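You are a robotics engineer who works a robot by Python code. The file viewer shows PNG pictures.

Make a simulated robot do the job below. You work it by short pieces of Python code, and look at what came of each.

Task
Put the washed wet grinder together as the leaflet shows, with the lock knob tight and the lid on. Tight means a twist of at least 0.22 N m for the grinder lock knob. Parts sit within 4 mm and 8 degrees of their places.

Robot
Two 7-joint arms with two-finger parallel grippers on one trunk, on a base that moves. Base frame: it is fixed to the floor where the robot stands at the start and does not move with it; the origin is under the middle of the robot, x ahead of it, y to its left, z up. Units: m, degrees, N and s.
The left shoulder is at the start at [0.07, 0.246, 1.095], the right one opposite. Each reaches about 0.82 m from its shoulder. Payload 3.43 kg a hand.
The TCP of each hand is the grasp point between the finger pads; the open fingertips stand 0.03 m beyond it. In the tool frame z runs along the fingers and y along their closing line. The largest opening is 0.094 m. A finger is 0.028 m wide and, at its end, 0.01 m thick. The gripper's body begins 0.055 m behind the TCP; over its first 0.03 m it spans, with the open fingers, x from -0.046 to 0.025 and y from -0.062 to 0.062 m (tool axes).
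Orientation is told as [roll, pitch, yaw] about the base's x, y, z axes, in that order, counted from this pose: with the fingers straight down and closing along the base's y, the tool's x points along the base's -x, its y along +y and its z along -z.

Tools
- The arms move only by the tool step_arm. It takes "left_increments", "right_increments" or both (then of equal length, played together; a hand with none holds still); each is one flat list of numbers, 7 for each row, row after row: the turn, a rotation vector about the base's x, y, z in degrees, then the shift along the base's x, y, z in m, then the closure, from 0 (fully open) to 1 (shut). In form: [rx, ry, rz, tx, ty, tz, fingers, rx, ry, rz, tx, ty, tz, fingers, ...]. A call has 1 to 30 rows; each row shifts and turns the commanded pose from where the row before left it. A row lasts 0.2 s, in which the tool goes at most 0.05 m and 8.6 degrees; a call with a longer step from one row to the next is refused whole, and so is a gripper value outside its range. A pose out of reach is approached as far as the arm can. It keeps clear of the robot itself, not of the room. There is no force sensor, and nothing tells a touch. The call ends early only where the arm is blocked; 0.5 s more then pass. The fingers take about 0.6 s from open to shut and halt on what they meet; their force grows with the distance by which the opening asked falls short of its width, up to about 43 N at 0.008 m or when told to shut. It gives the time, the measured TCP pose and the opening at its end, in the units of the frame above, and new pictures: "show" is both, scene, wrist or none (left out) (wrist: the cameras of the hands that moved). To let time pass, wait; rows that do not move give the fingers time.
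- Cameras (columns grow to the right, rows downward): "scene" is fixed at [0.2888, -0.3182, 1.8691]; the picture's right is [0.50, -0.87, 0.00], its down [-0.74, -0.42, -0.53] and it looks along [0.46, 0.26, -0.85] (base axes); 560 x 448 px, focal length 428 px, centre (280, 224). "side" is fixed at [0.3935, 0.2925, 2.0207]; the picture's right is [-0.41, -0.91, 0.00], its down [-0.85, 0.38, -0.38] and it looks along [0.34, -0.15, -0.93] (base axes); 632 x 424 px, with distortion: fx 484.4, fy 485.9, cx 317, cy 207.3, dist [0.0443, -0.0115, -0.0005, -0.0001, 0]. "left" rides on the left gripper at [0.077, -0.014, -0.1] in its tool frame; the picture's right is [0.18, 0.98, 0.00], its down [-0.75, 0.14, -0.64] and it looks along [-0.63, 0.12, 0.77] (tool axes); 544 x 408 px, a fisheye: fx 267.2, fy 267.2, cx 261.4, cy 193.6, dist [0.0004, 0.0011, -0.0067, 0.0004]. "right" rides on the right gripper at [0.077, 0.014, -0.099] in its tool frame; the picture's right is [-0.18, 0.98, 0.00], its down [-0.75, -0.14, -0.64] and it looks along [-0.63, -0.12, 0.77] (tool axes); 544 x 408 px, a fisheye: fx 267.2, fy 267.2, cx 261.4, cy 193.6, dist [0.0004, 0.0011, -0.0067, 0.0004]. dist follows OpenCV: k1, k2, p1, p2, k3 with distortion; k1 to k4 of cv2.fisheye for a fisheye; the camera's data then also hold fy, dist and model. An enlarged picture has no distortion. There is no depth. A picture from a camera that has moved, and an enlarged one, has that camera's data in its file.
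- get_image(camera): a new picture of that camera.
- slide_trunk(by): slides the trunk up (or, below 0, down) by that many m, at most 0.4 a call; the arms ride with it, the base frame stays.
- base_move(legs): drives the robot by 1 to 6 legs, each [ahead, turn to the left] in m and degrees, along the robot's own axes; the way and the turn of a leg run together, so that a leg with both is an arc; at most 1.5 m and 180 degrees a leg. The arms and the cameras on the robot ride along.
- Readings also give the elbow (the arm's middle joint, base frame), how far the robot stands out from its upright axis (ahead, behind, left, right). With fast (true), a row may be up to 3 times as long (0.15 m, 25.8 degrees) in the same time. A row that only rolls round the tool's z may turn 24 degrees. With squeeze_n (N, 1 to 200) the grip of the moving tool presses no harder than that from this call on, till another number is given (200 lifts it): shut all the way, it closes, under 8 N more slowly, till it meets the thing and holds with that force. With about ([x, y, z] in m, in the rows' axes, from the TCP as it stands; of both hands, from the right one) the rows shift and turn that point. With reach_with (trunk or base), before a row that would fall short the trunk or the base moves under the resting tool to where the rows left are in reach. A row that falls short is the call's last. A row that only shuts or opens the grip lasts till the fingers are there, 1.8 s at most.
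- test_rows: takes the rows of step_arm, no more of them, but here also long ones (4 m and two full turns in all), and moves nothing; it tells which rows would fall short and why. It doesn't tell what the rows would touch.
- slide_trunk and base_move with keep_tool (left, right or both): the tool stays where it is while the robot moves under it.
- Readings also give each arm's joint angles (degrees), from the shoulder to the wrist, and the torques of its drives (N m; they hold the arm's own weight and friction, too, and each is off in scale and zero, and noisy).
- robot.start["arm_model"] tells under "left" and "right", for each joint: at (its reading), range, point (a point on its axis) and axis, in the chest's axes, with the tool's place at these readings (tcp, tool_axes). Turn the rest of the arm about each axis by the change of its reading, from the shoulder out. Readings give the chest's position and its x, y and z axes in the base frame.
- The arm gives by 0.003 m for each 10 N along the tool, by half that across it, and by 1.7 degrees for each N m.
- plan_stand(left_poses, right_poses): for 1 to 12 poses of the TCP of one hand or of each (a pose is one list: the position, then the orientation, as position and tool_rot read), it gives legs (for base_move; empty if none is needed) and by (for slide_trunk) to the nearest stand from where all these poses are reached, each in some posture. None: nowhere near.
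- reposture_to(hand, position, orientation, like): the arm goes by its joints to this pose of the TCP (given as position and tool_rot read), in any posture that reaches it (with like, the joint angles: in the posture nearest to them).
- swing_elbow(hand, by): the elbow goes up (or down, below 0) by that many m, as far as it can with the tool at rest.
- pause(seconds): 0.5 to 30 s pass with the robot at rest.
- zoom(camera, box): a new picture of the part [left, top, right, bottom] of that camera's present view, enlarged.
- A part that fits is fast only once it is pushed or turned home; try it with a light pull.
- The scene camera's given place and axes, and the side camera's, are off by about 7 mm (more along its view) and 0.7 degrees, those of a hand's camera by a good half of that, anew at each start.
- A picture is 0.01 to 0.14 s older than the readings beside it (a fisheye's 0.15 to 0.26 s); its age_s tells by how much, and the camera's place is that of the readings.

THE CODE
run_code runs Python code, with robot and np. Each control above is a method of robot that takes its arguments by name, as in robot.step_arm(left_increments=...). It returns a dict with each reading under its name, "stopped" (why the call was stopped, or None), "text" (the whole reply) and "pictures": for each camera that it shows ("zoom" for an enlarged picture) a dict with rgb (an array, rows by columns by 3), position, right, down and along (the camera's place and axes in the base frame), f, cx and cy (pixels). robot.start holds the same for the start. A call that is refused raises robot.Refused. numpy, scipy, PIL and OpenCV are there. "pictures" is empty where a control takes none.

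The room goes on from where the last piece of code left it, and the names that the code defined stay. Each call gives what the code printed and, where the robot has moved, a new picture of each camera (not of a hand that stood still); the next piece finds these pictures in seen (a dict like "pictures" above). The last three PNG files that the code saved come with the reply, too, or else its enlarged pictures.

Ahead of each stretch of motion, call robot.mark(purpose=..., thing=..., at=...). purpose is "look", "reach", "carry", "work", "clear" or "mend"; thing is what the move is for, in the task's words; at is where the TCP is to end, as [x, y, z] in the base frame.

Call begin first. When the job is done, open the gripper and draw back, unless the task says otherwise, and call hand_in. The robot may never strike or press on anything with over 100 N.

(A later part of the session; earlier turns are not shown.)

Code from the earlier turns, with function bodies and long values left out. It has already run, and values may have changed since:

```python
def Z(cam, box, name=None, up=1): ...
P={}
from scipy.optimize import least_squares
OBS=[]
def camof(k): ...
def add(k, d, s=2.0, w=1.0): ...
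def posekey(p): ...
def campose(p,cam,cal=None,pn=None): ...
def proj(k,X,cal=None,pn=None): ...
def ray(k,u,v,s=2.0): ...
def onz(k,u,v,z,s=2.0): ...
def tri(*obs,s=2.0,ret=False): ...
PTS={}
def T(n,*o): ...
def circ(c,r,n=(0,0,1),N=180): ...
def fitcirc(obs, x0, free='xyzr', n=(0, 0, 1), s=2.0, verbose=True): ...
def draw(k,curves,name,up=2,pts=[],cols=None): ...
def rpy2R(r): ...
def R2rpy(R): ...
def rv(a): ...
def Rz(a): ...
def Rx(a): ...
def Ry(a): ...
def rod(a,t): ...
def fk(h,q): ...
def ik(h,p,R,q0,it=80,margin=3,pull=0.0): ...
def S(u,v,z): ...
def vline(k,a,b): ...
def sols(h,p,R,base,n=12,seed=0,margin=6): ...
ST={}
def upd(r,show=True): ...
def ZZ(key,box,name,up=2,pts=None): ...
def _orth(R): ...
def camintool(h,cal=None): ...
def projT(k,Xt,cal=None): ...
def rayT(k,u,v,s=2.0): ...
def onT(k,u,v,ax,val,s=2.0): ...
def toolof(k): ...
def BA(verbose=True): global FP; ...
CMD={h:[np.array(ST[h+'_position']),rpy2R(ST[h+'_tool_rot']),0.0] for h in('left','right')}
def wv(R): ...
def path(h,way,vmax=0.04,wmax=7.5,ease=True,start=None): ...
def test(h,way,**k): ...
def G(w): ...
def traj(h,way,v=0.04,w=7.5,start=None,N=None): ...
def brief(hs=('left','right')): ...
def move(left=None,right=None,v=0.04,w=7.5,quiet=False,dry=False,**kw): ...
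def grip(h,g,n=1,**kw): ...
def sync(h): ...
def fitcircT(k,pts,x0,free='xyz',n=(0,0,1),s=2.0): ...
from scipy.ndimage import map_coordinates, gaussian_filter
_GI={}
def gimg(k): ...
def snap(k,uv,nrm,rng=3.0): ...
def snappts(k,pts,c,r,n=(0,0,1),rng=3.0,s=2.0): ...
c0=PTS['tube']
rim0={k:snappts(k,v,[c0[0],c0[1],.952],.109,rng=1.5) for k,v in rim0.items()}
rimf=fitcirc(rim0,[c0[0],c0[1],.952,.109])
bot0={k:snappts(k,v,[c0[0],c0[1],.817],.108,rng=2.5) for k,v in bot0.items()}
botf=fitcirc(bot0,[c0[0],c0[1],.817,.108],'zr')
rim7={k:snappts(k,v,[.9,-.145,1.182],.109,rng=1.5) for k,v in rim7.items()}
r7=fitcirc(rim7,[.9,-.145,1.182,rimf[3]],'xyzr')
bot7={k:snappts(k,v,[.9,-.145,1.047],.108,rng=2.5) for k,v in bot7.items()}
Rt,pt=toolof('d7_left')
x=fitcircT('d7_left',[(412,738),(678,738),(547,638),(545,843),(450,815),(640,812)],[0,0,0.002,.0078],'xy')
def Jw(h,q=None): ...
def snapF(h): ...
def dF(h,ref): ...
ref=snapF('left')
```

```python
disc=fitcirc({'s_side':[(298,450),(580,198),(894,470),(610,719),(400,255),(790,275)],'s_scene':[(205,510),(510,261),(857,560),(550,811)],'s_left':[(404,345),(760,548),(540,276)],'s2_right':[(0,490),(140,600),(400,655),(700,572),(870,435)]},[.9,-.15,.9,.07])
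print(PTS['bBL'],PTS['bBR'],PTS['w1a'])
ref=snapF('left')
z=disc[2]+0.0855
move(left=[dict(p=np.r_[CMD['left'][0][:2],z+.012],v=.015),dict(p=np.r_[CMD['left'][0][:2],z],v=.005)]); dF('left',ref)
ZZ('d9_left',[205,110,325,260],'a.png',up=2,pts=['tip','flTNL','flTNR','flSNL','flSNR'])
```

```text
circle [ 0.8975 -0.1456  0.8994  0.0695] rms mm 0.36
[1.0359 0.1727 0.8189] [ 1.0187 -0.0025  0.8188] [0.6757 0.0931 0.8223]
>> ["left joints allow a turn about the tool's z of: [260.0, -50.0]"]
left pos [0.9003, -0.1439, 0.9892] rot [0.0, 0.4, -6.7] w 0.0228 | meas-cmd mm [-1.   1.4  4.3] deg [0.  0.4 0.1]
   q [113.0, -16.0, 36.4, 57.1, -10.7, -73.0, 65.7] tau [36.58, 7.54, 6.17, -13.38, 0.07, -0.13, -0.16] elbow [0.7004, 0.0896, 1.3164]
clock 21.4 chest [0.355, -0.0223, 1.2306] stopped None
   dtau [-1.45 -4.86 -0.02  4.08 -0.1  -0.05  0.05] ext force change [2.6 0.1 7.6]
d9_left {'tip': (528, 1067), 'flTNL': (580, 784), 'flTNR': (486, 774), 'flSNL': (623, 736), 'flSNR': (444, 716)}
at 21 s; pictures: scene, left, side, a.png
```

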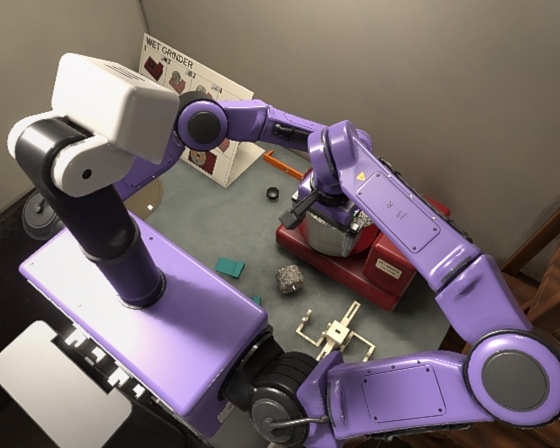

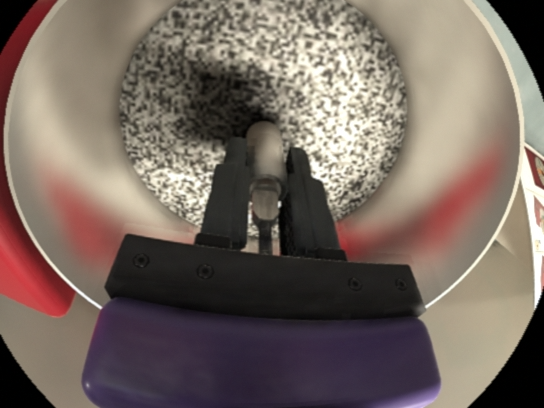

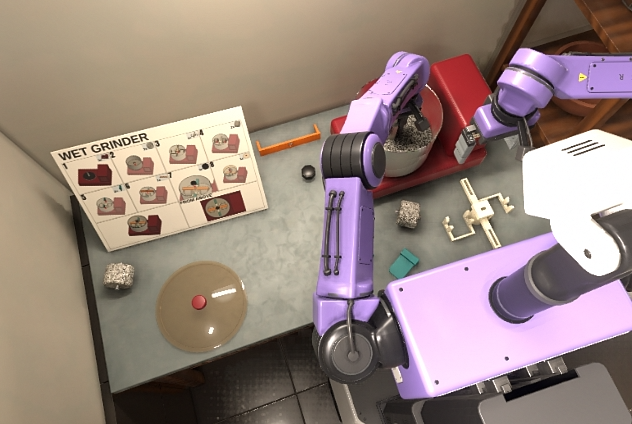

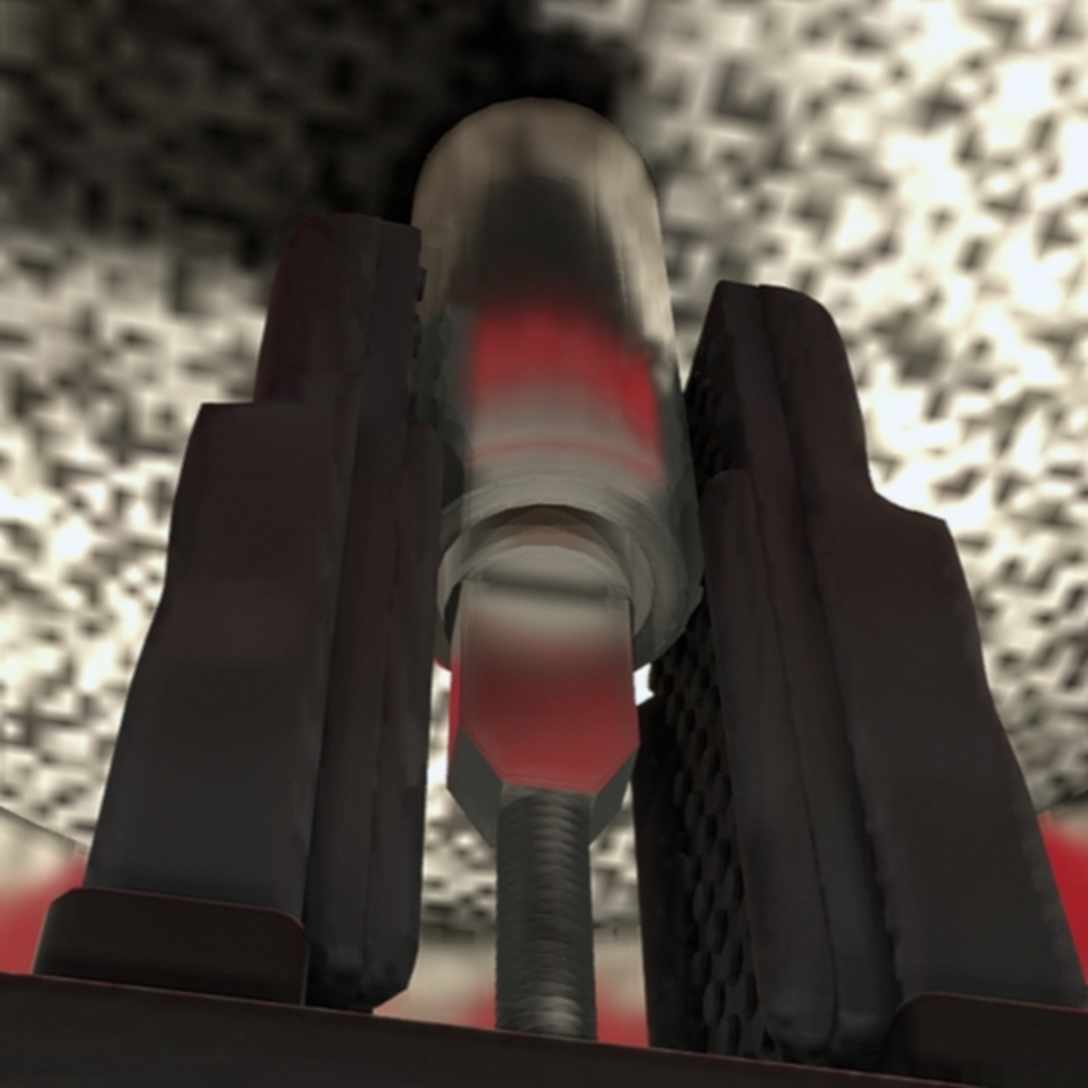

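```python
add('d9_left',dict(flTNL=(595,791),flTNR=(503,782),flSNL=(639,743),flSNR=(463,724)),w=.3)
BA(verbose=['tip','hFL','hFR','hNL','hNR'])
a=T('r2 near pin',('l_side',189,320),('l_scene',411,199))
b=T('r2 far pin',('l_scene',553,133),('f2_left',523,361),('d2_right',1049,752))
print((a+b)/2,np.linalg.norm(a-b),np.degrees(np.arctan2(*(b-a)[[1,0]])))
a=T('r1 pin L',('w_side',734,153),('w_left',502,830))
b=T('r1 pin R',('w_side',963,205),('w_scene',881,524))
print((a+b)/2,np.linalg.norm(a-b),np.degrees(np.arctan2(*(b-a)[[1,0]])))
ZZ('r2_side',[95,252,145,300],'a.png',pts=[])
ZZ('r1_side',[385,192,435,238],'b.png',pts=[])
ZZ('r1_right',[280,35,340,90],'c.png',pts=[])
```

```text
scene [-2.4 -0.2  7.2] [ 0.14  0.08 -0.51]  sd [1.6 1.7 1.2] [0.1  0.09 0.07]
side [-2.7  0.  -0.3] [-0.31  0.27  0.13]  sd [2.  2.1 1.4] [0.11 0.1  0.07]
left [-2.3 -3.9 -7.3] [ 0.3   0.1  -0.16]  sd [0.3 0.4 0.8] [0.11 0.1  0.07]
right [ 3.5 -3.6  1.5] [ 0.06  0.1  -0.12]  sd [0.3 0.4 0.7] [0.1  0.09 0.07]
finger [0.0008 0.0137 0.0299] res 1.2
hFL [ 0.6565 -0.2592  0.8827] [0.7 0.6 1.2] max err 0.4 []
hFR [ 0.6521 -0.2988  0.8836] [0.8 0.6 1.3] max err 1.2 []
hNL [ 0.6167 -0.255   0.8829] [0.7 0.6 1.2] max err 1.5 []
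hNR [ 0.6127 -0.2953  0.8827] [0.7 0.6 1.2] max err 1.0 []
tip [ 0.8984 -0.145   1.0274] [0.8 0.5 1. ] max err 0.5 []
r2 near pin [0.8242 0.6257 0.8531] [np.float64(0.71), np.float64(0.71)]
r2 far pin [0.8839 0.6034 0.8494] [np.float64(1.1), np.float64(0.8), np.float64(1.8)]
[0.854  0.6145 0.8512] 0.06383625318497804 -20.481210887772544
r1 pin L [ 0.7258 -0.0828  0.8537] [np.float64(0.2), np.float64(0.2)]
r1 pin R [ 0.6869 -0.1333  0.8524] [np.float64(0.06), np.float64(0.06)]
[ 0.7064 -0.1081  0.853 ] 0.06374920377366311 -127.60319857149688
r2_side {}
r1_side {}
r1_right {}
at 21 s; pictures: a.png, b.png, c.png
```

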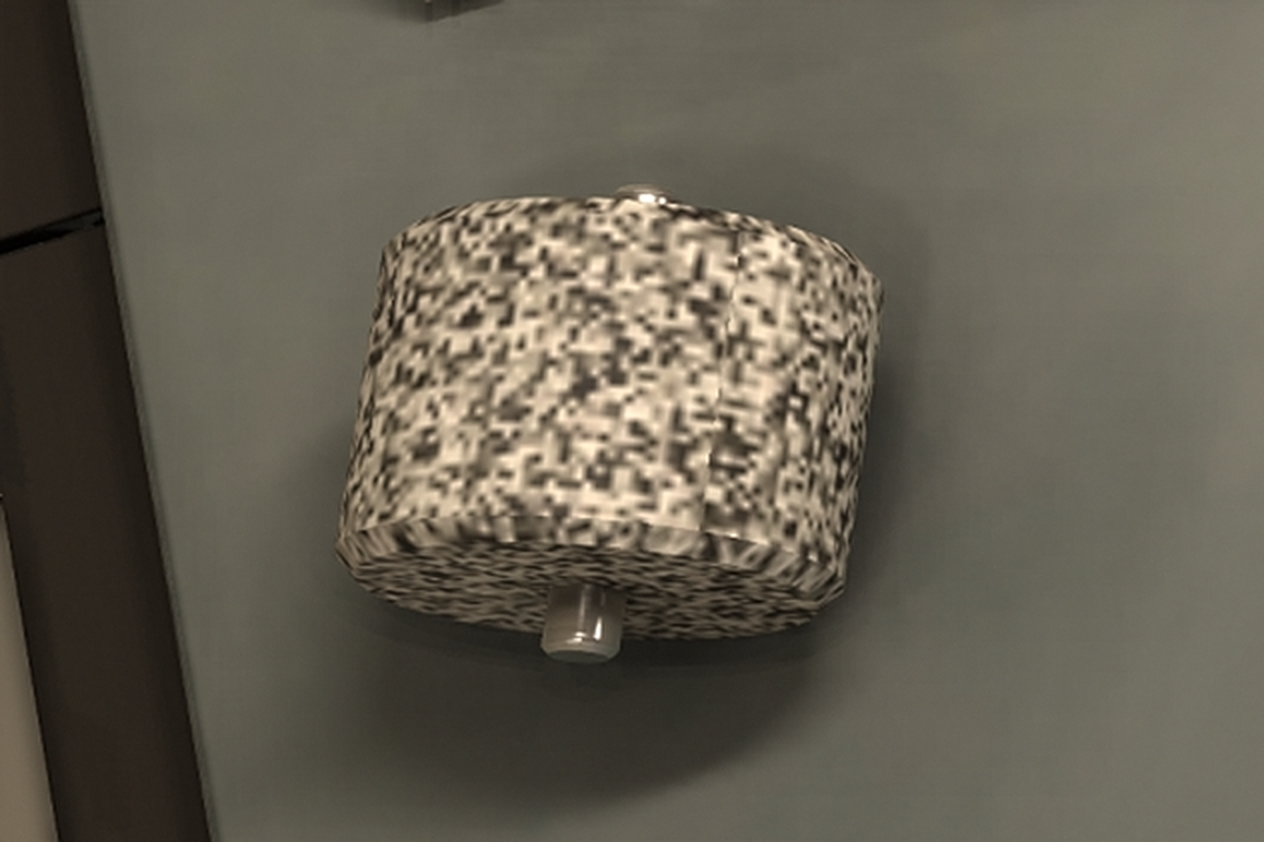

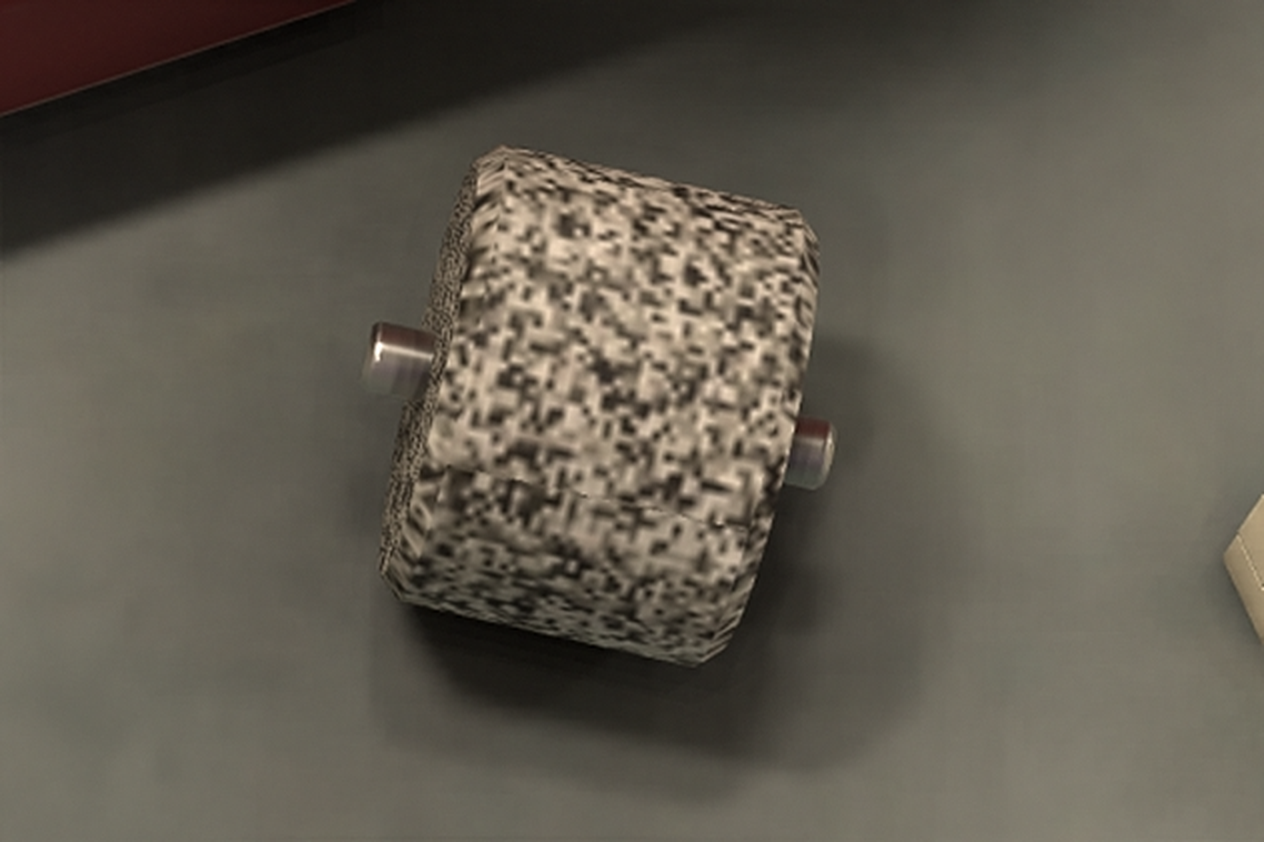

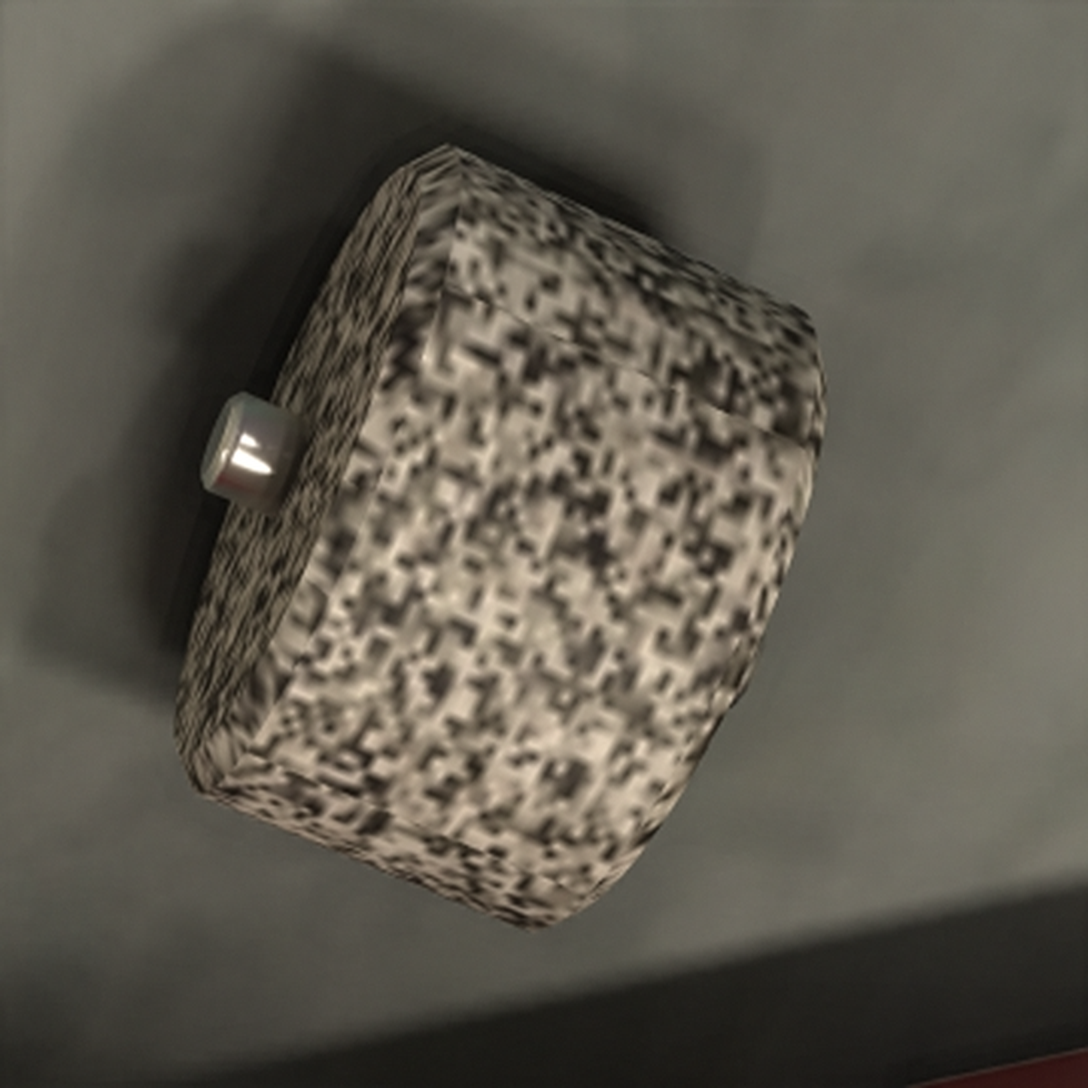

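```python
HC=np.mean([PTS[n] for n in('hFL','hFR','hNL','hNR')],0)
d=(PTS['aFL']+PTS['aFR']-PTS['aNL']-PTS['aNR']); HY=np.degrees(np.arctan2(d[1],d[0])); 
d2=(PTS['pLoF']+PTS['pLoN']-PTS['pRoF']-PTS['pRoN']); print('holder',HC,HY,np.degrees(np.arctan2(d2[1],d2[0]))-90)
HC[:2]=np.mean([PTS[n] for n in('hFL','hFR','hNL','hNR','aFL','aFR','aNL','aNR','pLoF','pLoN','pRoF','pRoN')],0)[:2]; print(HC)
def H(n,*o):
    X,e=tri(*o,ret=True); print(n,np.round(1000*Rz(HY).T@(X-HC),1),np.round(e,1))
for n in('hFL','hNR','aFL','aFR','aNR','pLoF','pLoN','pRoF'): print(n,np.round(1000*Rz(HY).T@(PTS[n]-HC),1))
H('Lin far top',('h_side',516,406),('h_scene',487,336),('h_right',667,620),('h2_right',722,662))
H('Lout frame corner top',('h_side',360,703),('h_scene',131,413),('h_right',930,311),('h2_right',920,313))
H('Lin frame corner top',('h_side',587,624),('h_scene',361,569),('h_right',621,334),('h2_right',651,385))
H('frame inner corner',('h_side',377,674),('h_scene',167,411),('h2_right',897,343),('h_right',902,335))
H('slot in L',('h_side',718,591),('h_right',489,400),('h2_right',523,367))
H('slot in R',('h_side',736,586),('h_right',466,402),('h2_right',496,373))
H('slot out L',('h_side',793,747),('h_scene',322,779),('h_right',446,217),('h2_right',438,102))
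H('slot out R',('h_side',813,742),('h_scene',343,794),('h_right',418,219),('h2_right',409,111))
H('hole FL',('h_side',638,377),('h_scene',554,383),('h_right',548,676),('h2_right',607,659))
H('hole NR',('h_side',696,387),('h_scene',586,441),('h_right',479,654),('h2_right',541,636))
H('block NL bottom',('h_side',611,497),('h_scene',441,457),('h_right',601,535),('h2_right',640,515))
H('Lout far prong top corners',('h_side',295,466),('h_scene',273,180),('h2_right',964,616))
H('Lout far prong top corners',('h_side',327,476),('h_scene',288,209),('h2_right',940,595))
H('Lout near prong base',('h_side',323,613),('h_scene',192,329),('h_right',940,409))
H('Lout frame far end',('h_side',265,519),('h_left' if 0 else 'w_left',146,555))
# rollers
def cylfit(obs,c,yaw,R=.033):
    rays=[ray(k,u,v) for k,l in obs.items() for u,v in l]
    def res(x):
        a=Rz(yaw+x[2])@[1,0,0]; n0=np.array([-a[1],a[0],0]); cc=np.array(c)+n0*x[0]+[0,0,x[1]]
        return [1000*(abs((cc-t)@np.cross(a,d))/np.linalg.norm(np.cross(a,d))-x[3]) for t,d in rays]
    s=least_squares(res,[0,0,0,R],x_scale=[1e-3,1e-3,1,1e-3]); x=s.x; a=Rz(yaw+x[2])@[1,0,0]
    cc=np.array(c)+np.array([-a[1],a[0],0])*x[0]+[0,0,x[1]]; print('cyl',cc,'yaw',yaw+x[2],'R',x[3],'rms',np.sqrt(np.mean(s.fun**2))); return cc,yaw+x[2],x[3]
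c1,y1,RR=cylfit({'r1_side':[(505,146),(800,210),(402,600),(698,667)],'r1_right':[(455,145),(810,308),(205,796),(530,932)],'w_scene':[(685,385),(752,542),(912,278),(982,425)],'w_left':[(410,657),(540,745),(254,798),(398,882)]},[.7064,-.1081,.853],52.4)
a=T('pinR',('r1_side',827,456),('r1_right',221,441),('w_scene',881,524)); b=T('pinL',('r1_side',368,357),('w_left',502,830)); print((a+b)/2,np.linalg.norm(a-b))
ax=Rz(y1)@[1,0,0]
for u,v in[(478,165),(380,560),(820,240),(730,640)]: print(np.round(1000*(onz('r1_side',u,v,c1[2])-(a+b)/2)@ax,1),end=' ')
```

```text
holder [ 0.6345 -0.2771  0.883 ] -5.504267823457349 -5.44302519274477
[ 0.6344 -0.277   0.883 ]
hFL [20.3 19.8 -0.3]
hNR [-19.8 -20.4  -0.3]
aFL [ 98.7   7.9 -22.1]
aFR [ 98.5  -7.7 -21.7]
aNR [-98.9  -7.8 -20.9]
pLoF [ 13.5  85.1 -26. ]
pLoN [-13.7  85.1 -25.7]
pRoF [ 13.4 -85.1 -26.1]
Lin far top [ 13.4  27.  -25.8] [0.3 0.3 0.1 0.2]
Lout frame corner top [-41.2  88.2 -54.9] [0.3 0.3 0.3 0.4]
Lin frame corner top [-40.9  23.5 -54.2] [0.2 0.2 0.2 0.1]
frame inner corner [-36.4  81.6 -53.3] [0.4 0.5 0.6 0.2]
slot in L [-50.3   2.4 -22. ] [0.5 0.4 0.8]
slot in R [-50.5  -2.8 -21.8] [0.2 0.2 0.2]
slot out L [-93.9   2.7 -21.9] [0.2 0.3 0.2 0.4]
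slot out R [-93.9  -3.  -22. ] [0.5 0.3 0.2 0.3]
hole FL [3.7 6.4 0.4] [0.4 0.3 0.1 0.4]
hole NR [-3.5 -6.4  0.5] [0.3 0.4 0.2 0.2]
block NL bottom [-19.8  19.7 -15.5] [0.3 0.4 0.3 0.6]
Lout far prong top corners [ 16.2  87.7 -26.3] [0.6 0.5 1. ]
Lout far prong top corners [ 11.1  81.7 -25.3] [0.2 1.  0.8]
Lout near prong base [-16.3  87.6 -53.6] [0.1 0.1 0.1]
Lout frame far end [ 15.2  88.3 -61.7] [0.6 0.6]
cyl [ 0.7069 -0.1085  0.8528] yaw 51.963009899473526 R 0.03259093094531662 rms 0.48883426296869753
pinR [ 0.6867 -0.1338  0.8534] [np.float64(0.19), np.float64(0.46), np.float64(0.34)]
pinL [ 0.7254 -0.0819  0.8545] [np.float64(0.46), np.float64(0.46)]
[ 0.706  -0.1079  0.854 ] 0.06474340829340104
22.7 25.6 -26.3 -23.8
at 21 s; pictures: none, as the robot has not moved
```

```python
def basenow():
    A=np.array(ST['chest axes']).T; return np.array(ST['chest position']),_orth(A)
def fkw(h,q):
    c,A=basenow(); t,R,pts,axs=fk(h,np.array(q,float)); return c+A@t,A@R,(c+pts@A.T)
def ikw(h,p,R,q0,margin=2):
    c,A=basenow(); return ik(h,A.T@(np.array(p)-c),A.T@R,q0,margin=margin)
q0=np.array(ST['right_joint angles'])
for yaw in(-5.5,-95.5):
    q1,e=ikw('right',[.655,-.277,.975],rpy2R([0,0,yaw]),[150,5,0,138,0,-15,0 if yaw>-50 else 90]); print(yaw,np.round(q1),e)
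    for s in np.linspace(0,1,7):
        t,R,pts=fkw('right',q0+(q1-q0)*s); print('  ',np.round(t,3),np.round(R2rpy(R)),'elbow',np.round(pts[3],3))
print('left wall',onz('r2_side',75,0,.8185),onz('r2_side',215,840,.8185),onz('u_scene',60,685,0),onz('u_scene',497,245,0))
for yaw in(-5.5,-95.5):
    R=rpy2R([0,0,yaw])
    move(right=[dict(p=[.66,-.26,1.0],R=R,b=.03),dict(p=[.634,-.277,.93]),dict(p=[.634,-.277,.896]),dict(p=[.634,-.277,.92]),dict(p=[.66,-.24,1.0],b=.03),dict(p=[.70,-.18,1.13])],dry=True)
```

```text
-5.5 [156.  -3.   6. 141.   6. -17.   8.] 9.503294666901048e-05
   [ 0.673 -0.187  1.223] [ 0.  0. -7.] elbow [ 0.507 -0.479  1.406]
   [ 0.75  -0.187  1.174] [ -1. -21. -16.] elbow [ 0.522 -0.449  1.426]
   [ 0.8   -0.177  1.14 ] [  7. -37. -19.] elbow [ 0.533 -0.417  1.444]
   [ 0.814 -0.161  1.102] [ 15. -41. -18.] elbow [ 0.541 -0.383  1.459]
   [ 0.789 -0.16   1.051] [ 18. -35. -11.] elbow [ 0.544 -0.347  1.47 ]
   [ 0.731 -0.197  0.999] [ 13. -19.  -4.] elbow [ 0.545 -0.311  1.477]
   [ 0.655 -0.277  0.975] [-0. -0. -5.] elbow [ 0.543 -0.274  1.481]
-95.5 [156.  -3.   6. 141.   6. -17.  98.] 9.554305999218119e-05
   [ 0.673 -0.187  1.223] [ 0.  0. -7.] elbow [ 0.507 -0.479  1.406]
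   [ 0.75  -0.187  1.174] [  5. -21. -32.] elbow [ 0.522 -0.449  1.426]
   [ 0.8   -0.177  1.14 ] [ 25. -28. -54.] elbow [ 0.533 -0.417  1.444]
   [ 0.814 -0.161  1.102] [ 40. -19. -64.] elbow [ 0.54  -0.383  1.459]
   [ 0.789 -0.16   1.051] [ 38.  -4. -66.] elbow [ 0.544 -0.347  1.47 ]
   [ 0.731 -0.197  0.999] [ 22.   7. -76.] elbow [ 0.545 -0.311  1.478]
   [ 0.655 -0.277  0.975] [  0.  -0. -95.] elbow [ 0.543 -0.274  1.482]
left wall [0.9604 0.6765 0.8185] [0.8318 0.6895 0.8185] [0.039  0.7799 0.    ] [0.6375 0.7207 0.    ]
17 rows: every row is in reach
23 rows: every row is in reach
at 21 s; pictures: scene, side
```

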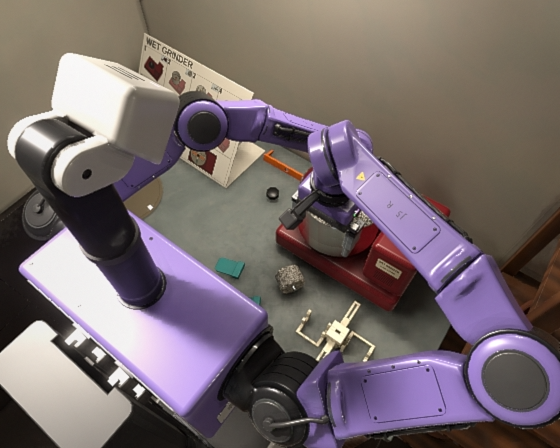

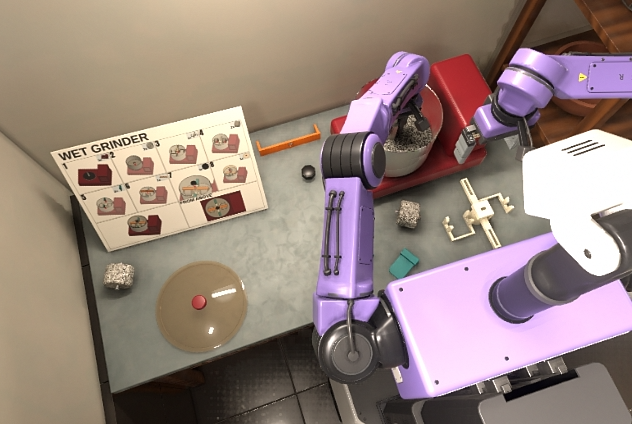

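```python
robot.mark(purpose='clear',thing='wet grinder drum',at=[0.9,-0.145,1.1])
move(left=[dict(dp=[0,0,.003],g=G(.05),n=2,b=0),dict(dp=[0,0,.11],g=G(.06),v=.03)],quiet=True)
C2=np.array([.854,.6145,.8515]); Y2=-20.5
ax2=Rz(Y2)@[1,0,0]; R2=rv(ax2*18)@rpy2R([0,0,Y2]); print('tool z',R2[:,2])
pre2=C2-R2[:,2]*0.13; print(pre2)
Rh=rpy2R([0,0,HY-90])
wl=[dict(p=[.84,.15,1.11],b=.08),dict(p=pre2,R=R2,g=G(.088))]
wr=[dict(p=[.66,-.255,1.02],R=Rh,g=G(.062),b=.03),dict(p=[HC[0]+.008,HC[1],.95],v=.03)]
robot.mark(purpose='reach',thing='roller holder',at=[float(HC[0]),float(HC[1]),0.896])
if move(left=wl,right=wr,dry=True): move(left=wl,right=wr,v=.045)
```

```text
>> ["left joints allow a turn about the tool's z of: [290.0, -50.0]"]
tool z [ 0.1082  0.2894 -0.9511]
[0.8399 0.5769 0.9751]
20 rows: every row is in reach
>> ["left joints allow a turn about the tool's z of: [170.0, -250.0]", "right joints allow a turn about the tool's z of: [220.0, -140.0]"]
left pos [0.8385, 0.5766, 0.9772] rot [18.3, 0.0, -20.5] w 0.088 | meas-cmd mm [-1.4 -0.3  2.1] deg [ 0.3 -0.1 -0. ]
   q [155.5, 52.2, -25.3, 90.4, -53.2, -45.0, -4.6] tau [12.04, -16.07, 4.78, -7.57, -0.05, -0.15, -0.15] elbow [0.5702, 0.4392, 1.372]
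right pos [0.6416, -0.2783, 0.9506] rot [-0.2, 0.2, -95.6] w 0.0622 | meas-cmd mm [-0.8 -1.3  0.6] deg [ 0.2  0.2 -0.1]
   q [122.2, 64.8, 36.8, 141.3, 58.4, 76.9, -40.3] tau [8.81, -3.4, 5.88, 0.33, 0.03, -0.03, -0.01] elbow [0.4924, -0.5427, 1.284]
clock 29.0 chest [0.352, -0.02, 1.2304] stopped None
at 29 s; pictures: scene, right, left, side
```

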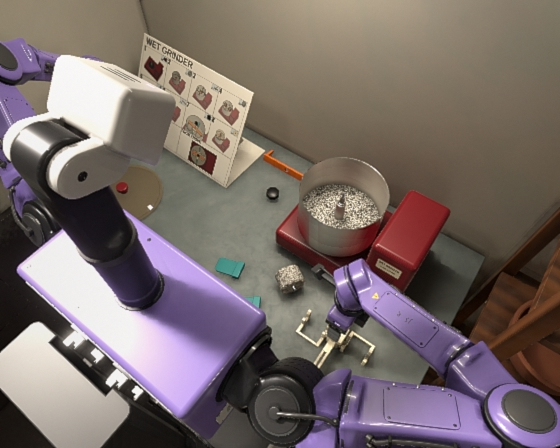

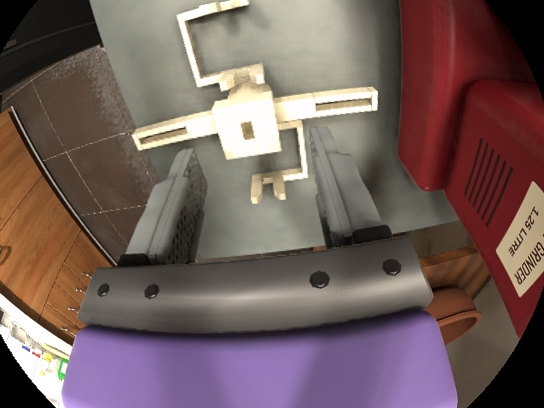

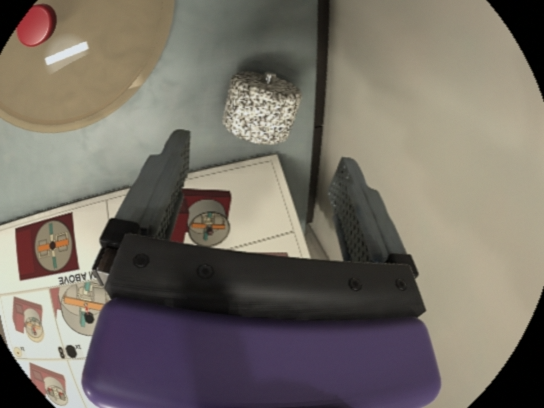

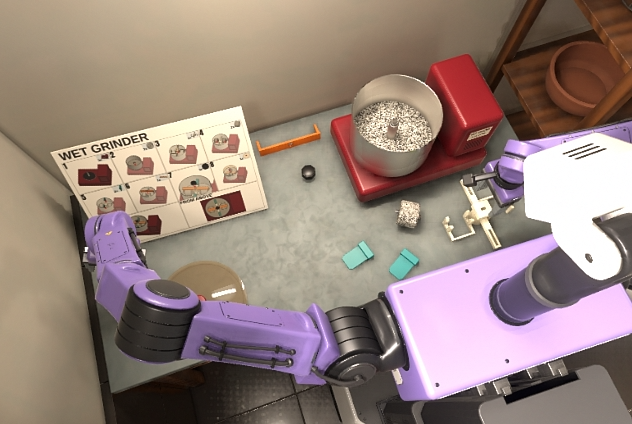

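```python
ZZ('h10_right',[120,0,390,215],'a.png')
ZZ('d10_side',[345,68,450,180],'b.png',pts=['tip'])
ZZ('d10_scene',[290,150,398,262],'c.png',pts=['tip'])
```

```text
h10_right {'aFL': (948, 573), 'aFR': (940, 640), 'aNL': (155, 720), 'aNR': (183, 774), 'hFL': (603, 620), 'hFR': (627, 785), 'hNL': (419, 653), 'hNR': (470, 809), 'pLoF': (504, 225), 'pLoN': (363, 261), 'pRoF': (633, 917), 'pRoN': (552, 928)}
d10_side {'tip': (626, 340)}
d10_scene {'tip': (561, 343)}
at 29 s; pictures: a.png, b.png, c.png
```

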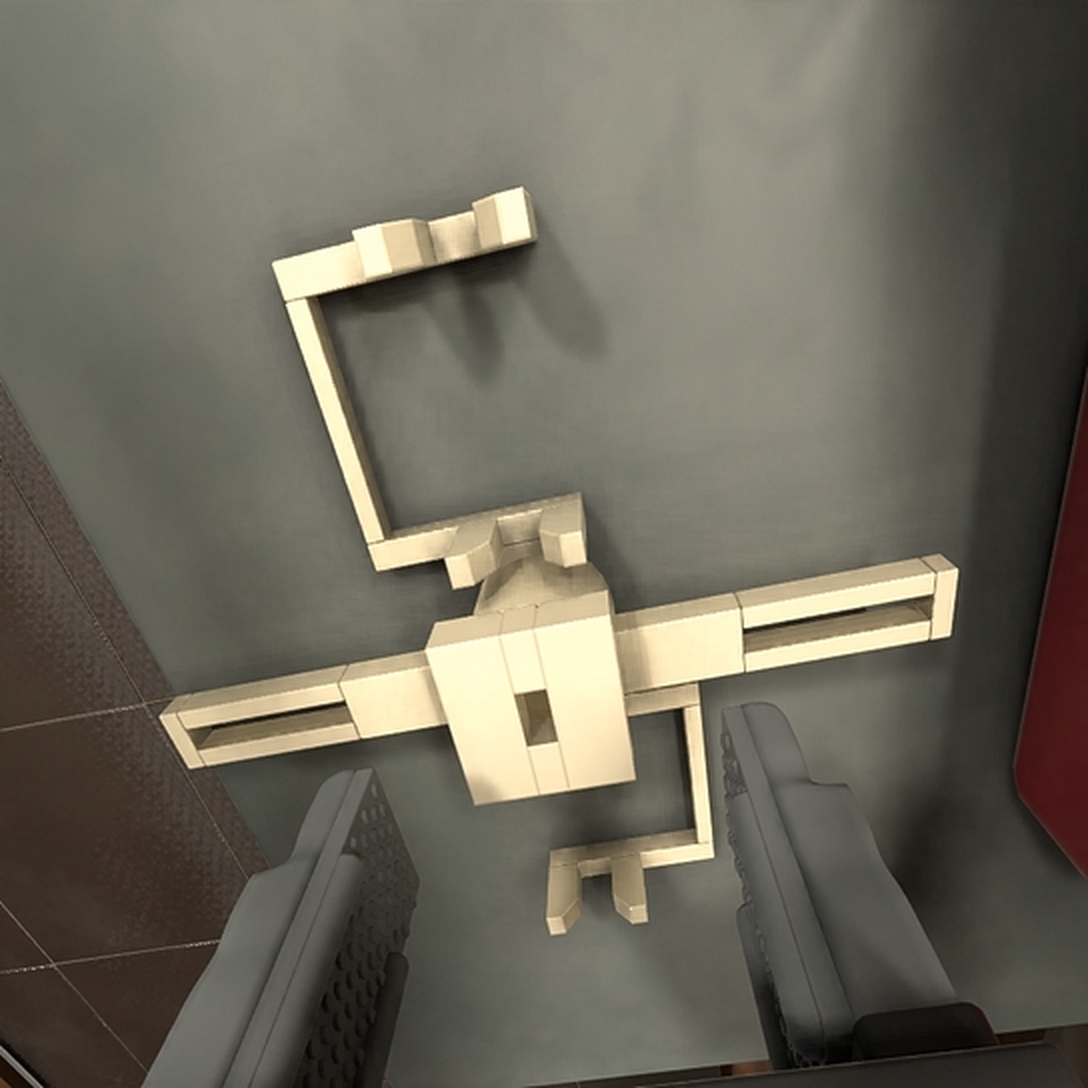

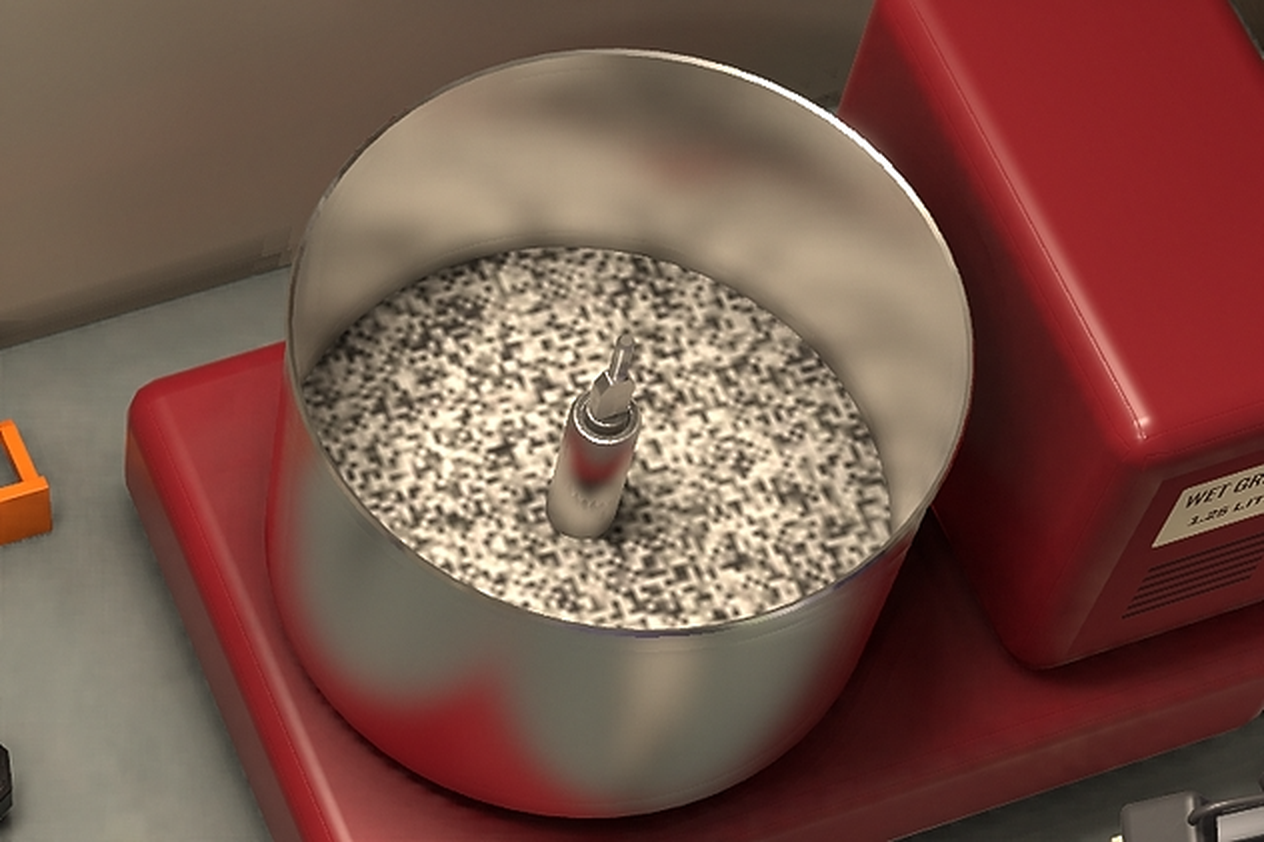

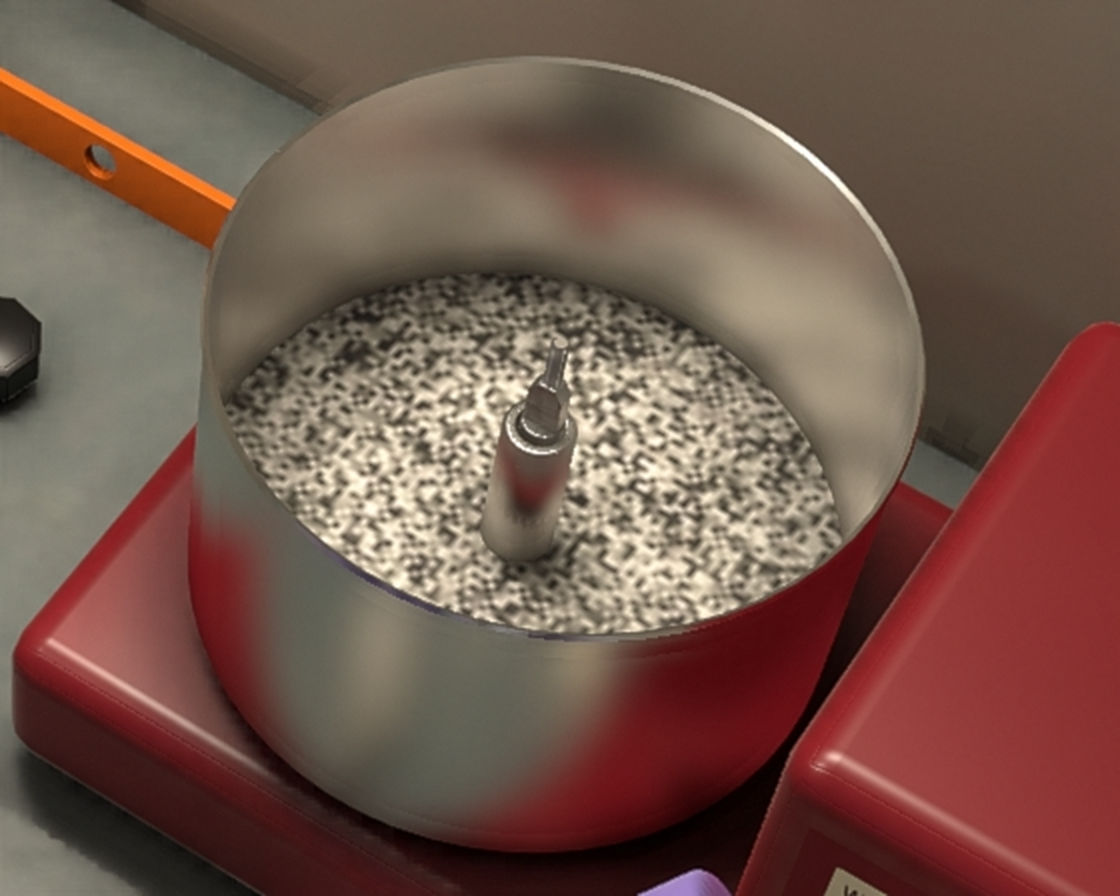

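```python
add('h10_right',dict(aFL=(959,568),aFR=(951,637),aNL=(160,716),aNR=(189,769),hFL=(611,614),hFR=(635,780),hNL=(425,648),hNR=(475,805),pLoF=(514,217),pLoN=(371,253),pRoF=(640,914),pRoN=(558,926)))
ZZ('r10_left',[150,40,330,190],'a.png',pts=['lfBL','lid'])
BA(verbose=['tip','hFL'])
HC[:2]=np.mean([PTS[n] for n in('hFL','hFR','hNL','hNR','aFL','aFR','aNL','aNR','pLoF','pLoN','pRoF','pRoN')],0)[:2]; HC[2]=np.mean([PTS[n][2] for n in('hFL','hFR','hNL','hNR')])
Rt,pt=toolof('h10_right'); print('holder',HC,'tool',pt,R2rpy(Rt),'cmd',CMD['right'][0],'read',ST['right_position'])
rim10={'d10_side':[(286,320),(610,47),(974,345),(400,112),(850,125),(320,200),(940,225),(490,67),(740,68)],'d10_scene':[(202,320),(540,55),(926,370),(320,122),(800,148),(240,200),(890,252),(420,74),(690,82)]}
rim10={k:snappts(k,v,[.898,-.145,1.033],.109,rng=1.5) for k,v in rim10.items()}
RIM=fitcirc(rim10,[.898,-.145,1.033,.1085])
fl=fitcirc({'d10_side':[(560,247),(400,290),(305,380),(750,295),(860,415),(892,510)],'d10_scene':[(500,273),(330,308),(228,400),(690,328),(800,435),(843,535)]},[.898,-.145,.924,.105])
```

```text
r10_left {'lfBL': (765, 819)}
scene [-2.6 -0.1  7.7] [ 0.17  0.11 -0.56]  sd [1.6 1.7 1.2] [0.09 0.09 0.06]
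side [-2.9  0.7  0.2] [-0.26  0.27  0.1 ]  sd [2.  2.1 1.3] [0.1  0.09 0.06]
left [-2.3 -4.  -6.8] [ 0.28  0.1  -0.19]  sd [0.3 0.4 0.8] [0.11 0.09 0.07]
right [ 3.5 -3.9  2. ] [-0.01  0.1  -0.15]  sd [0.3 0.4 0.7] [0.09 0.08 0.06]
finger [0.0006 0.0136 0.0299] res 1.4
hFL [ 0.6573 -0.2593  0.8823] [0.6 0.5 1. ] max err 0.4 []
tip [ 0.8991 -0.145   1.0271] [0.7 0.4 0.9] max err 0.5 []
holder [ 0.6352 -0.2771  0.8826] tool [ 0.6411 -0.2779  0.9495] [ -0.2606   0.0553 -95.772 ] cmd [ 0.6424 -0.277   0.95  ] read [0.6416, -0.2783, 0.9506]
circle [ 0.8986 -0.145   1.0329  0.1076] rms mm 0.59
circle [ 0.8969 -0.1447  0.9246  0.1065] rms mm 0.71
at 29 s; pictures: a.png
```

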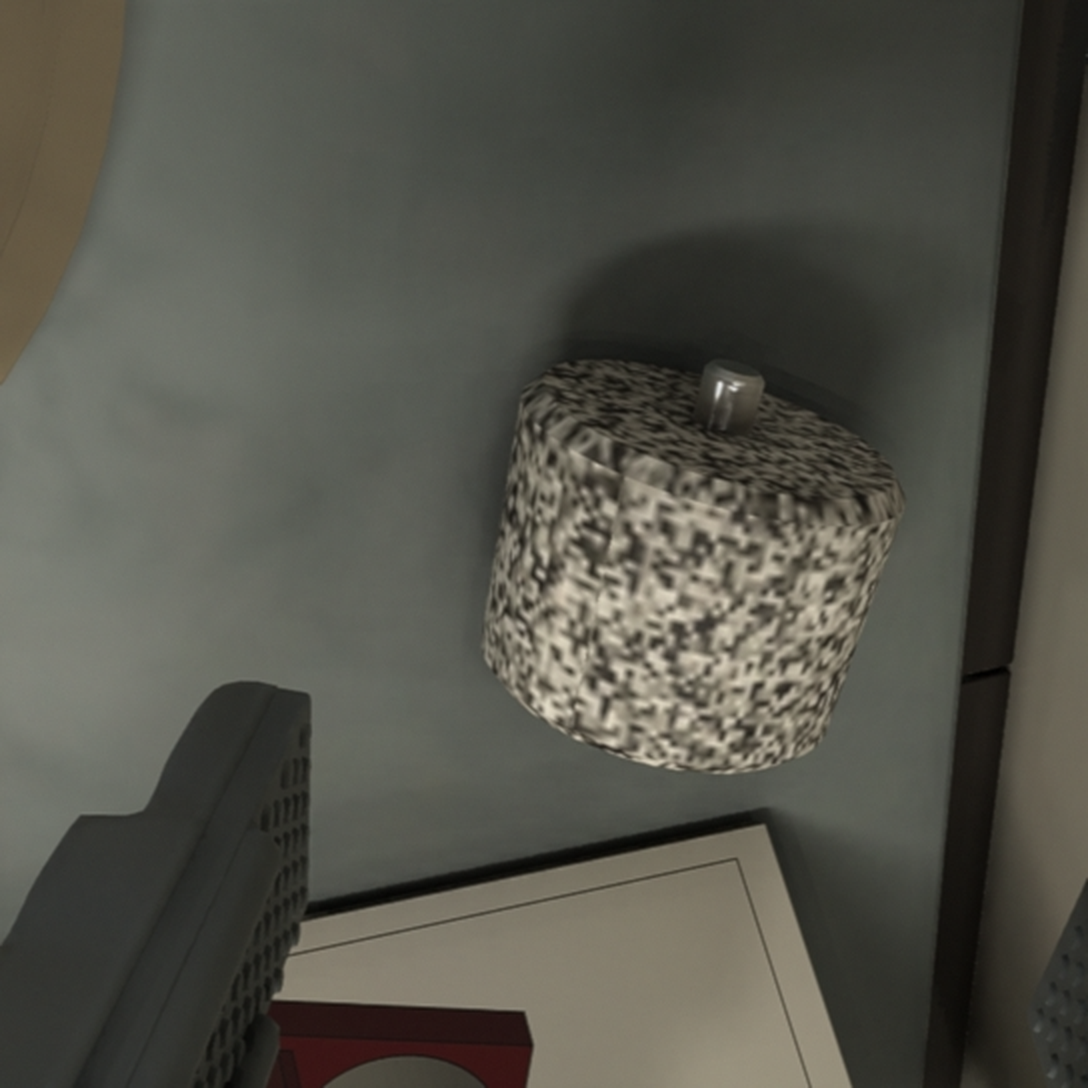

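```python
add('r10_left',dict(lfBL=(766,824)),w=.4)
d=np.r_[HC[:2],HC[2]+.03-.0125]-pt
Rh=Rz(HY-90+95.7)@CMD['right'][1]
move(right=[dict(dp=[d[0],d[1],d[2]+.02],R=Rh,v=.02,g=G(.056),b=.005),dict(dp=[0,0,-.02],v=.012)],quiet=True)
grip('right',1.0)
robot.mark(purpose='carry',thing='roller holder',at=[0.899,-0.145,1.021])
move(right=[dict(dp=[0.002,0,.03],v=.015)])
ZZ('h11_right',[75,50,440,260],'a.png',pts=[])
```

```text
>> ["right joints allow a turn about the tool's z of: [220.0, -360.0]"]
right pos [0.6364, -0.2769, 0.9003] rot [0.1, 0.2, -95.2] w 0.0392 | meas-cmd mm [-0.1 -0.7 -0.3] deg [ 0.2 -0.1  0.1]
   q [113.4, 61.0, 35.1, 138.2, 51.7, 69.4, -33.5] tau [9.37, -3.12, 5.35, 1.3, -0.22, 0.04, 0.08] elbow [0.5146, -0.5335, 1.2692]
clock 31.7 chest [0.3517, -0.0201, 1.2304] stopped None
>> ["right joints allow a turn about the tool's z of: [220.0, -150.0]"]
right pos [0.6388, -0.2773, 0.9299] rot [0.2, 0.3, -95.2] w 0.0392 | meas-cmd mm [ 0.3 -1.1 -0.7] deg [ 0.3 -0.2  0.1]
   q [119.2, 63.2, 35.5, 140.7, 55.6, 73.4, -37.3] tau [9.65, -3.11, 6.28, 0.74, 0.07, 0.0, -0.04] elbow [0.5014, -0.5405, 1.2805]
clock 32.7 chest [0.3518, -0.0201, 1.2304] stopped None
h11_right {}
at 33 s; pictures: scene, right, side, a.png
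```

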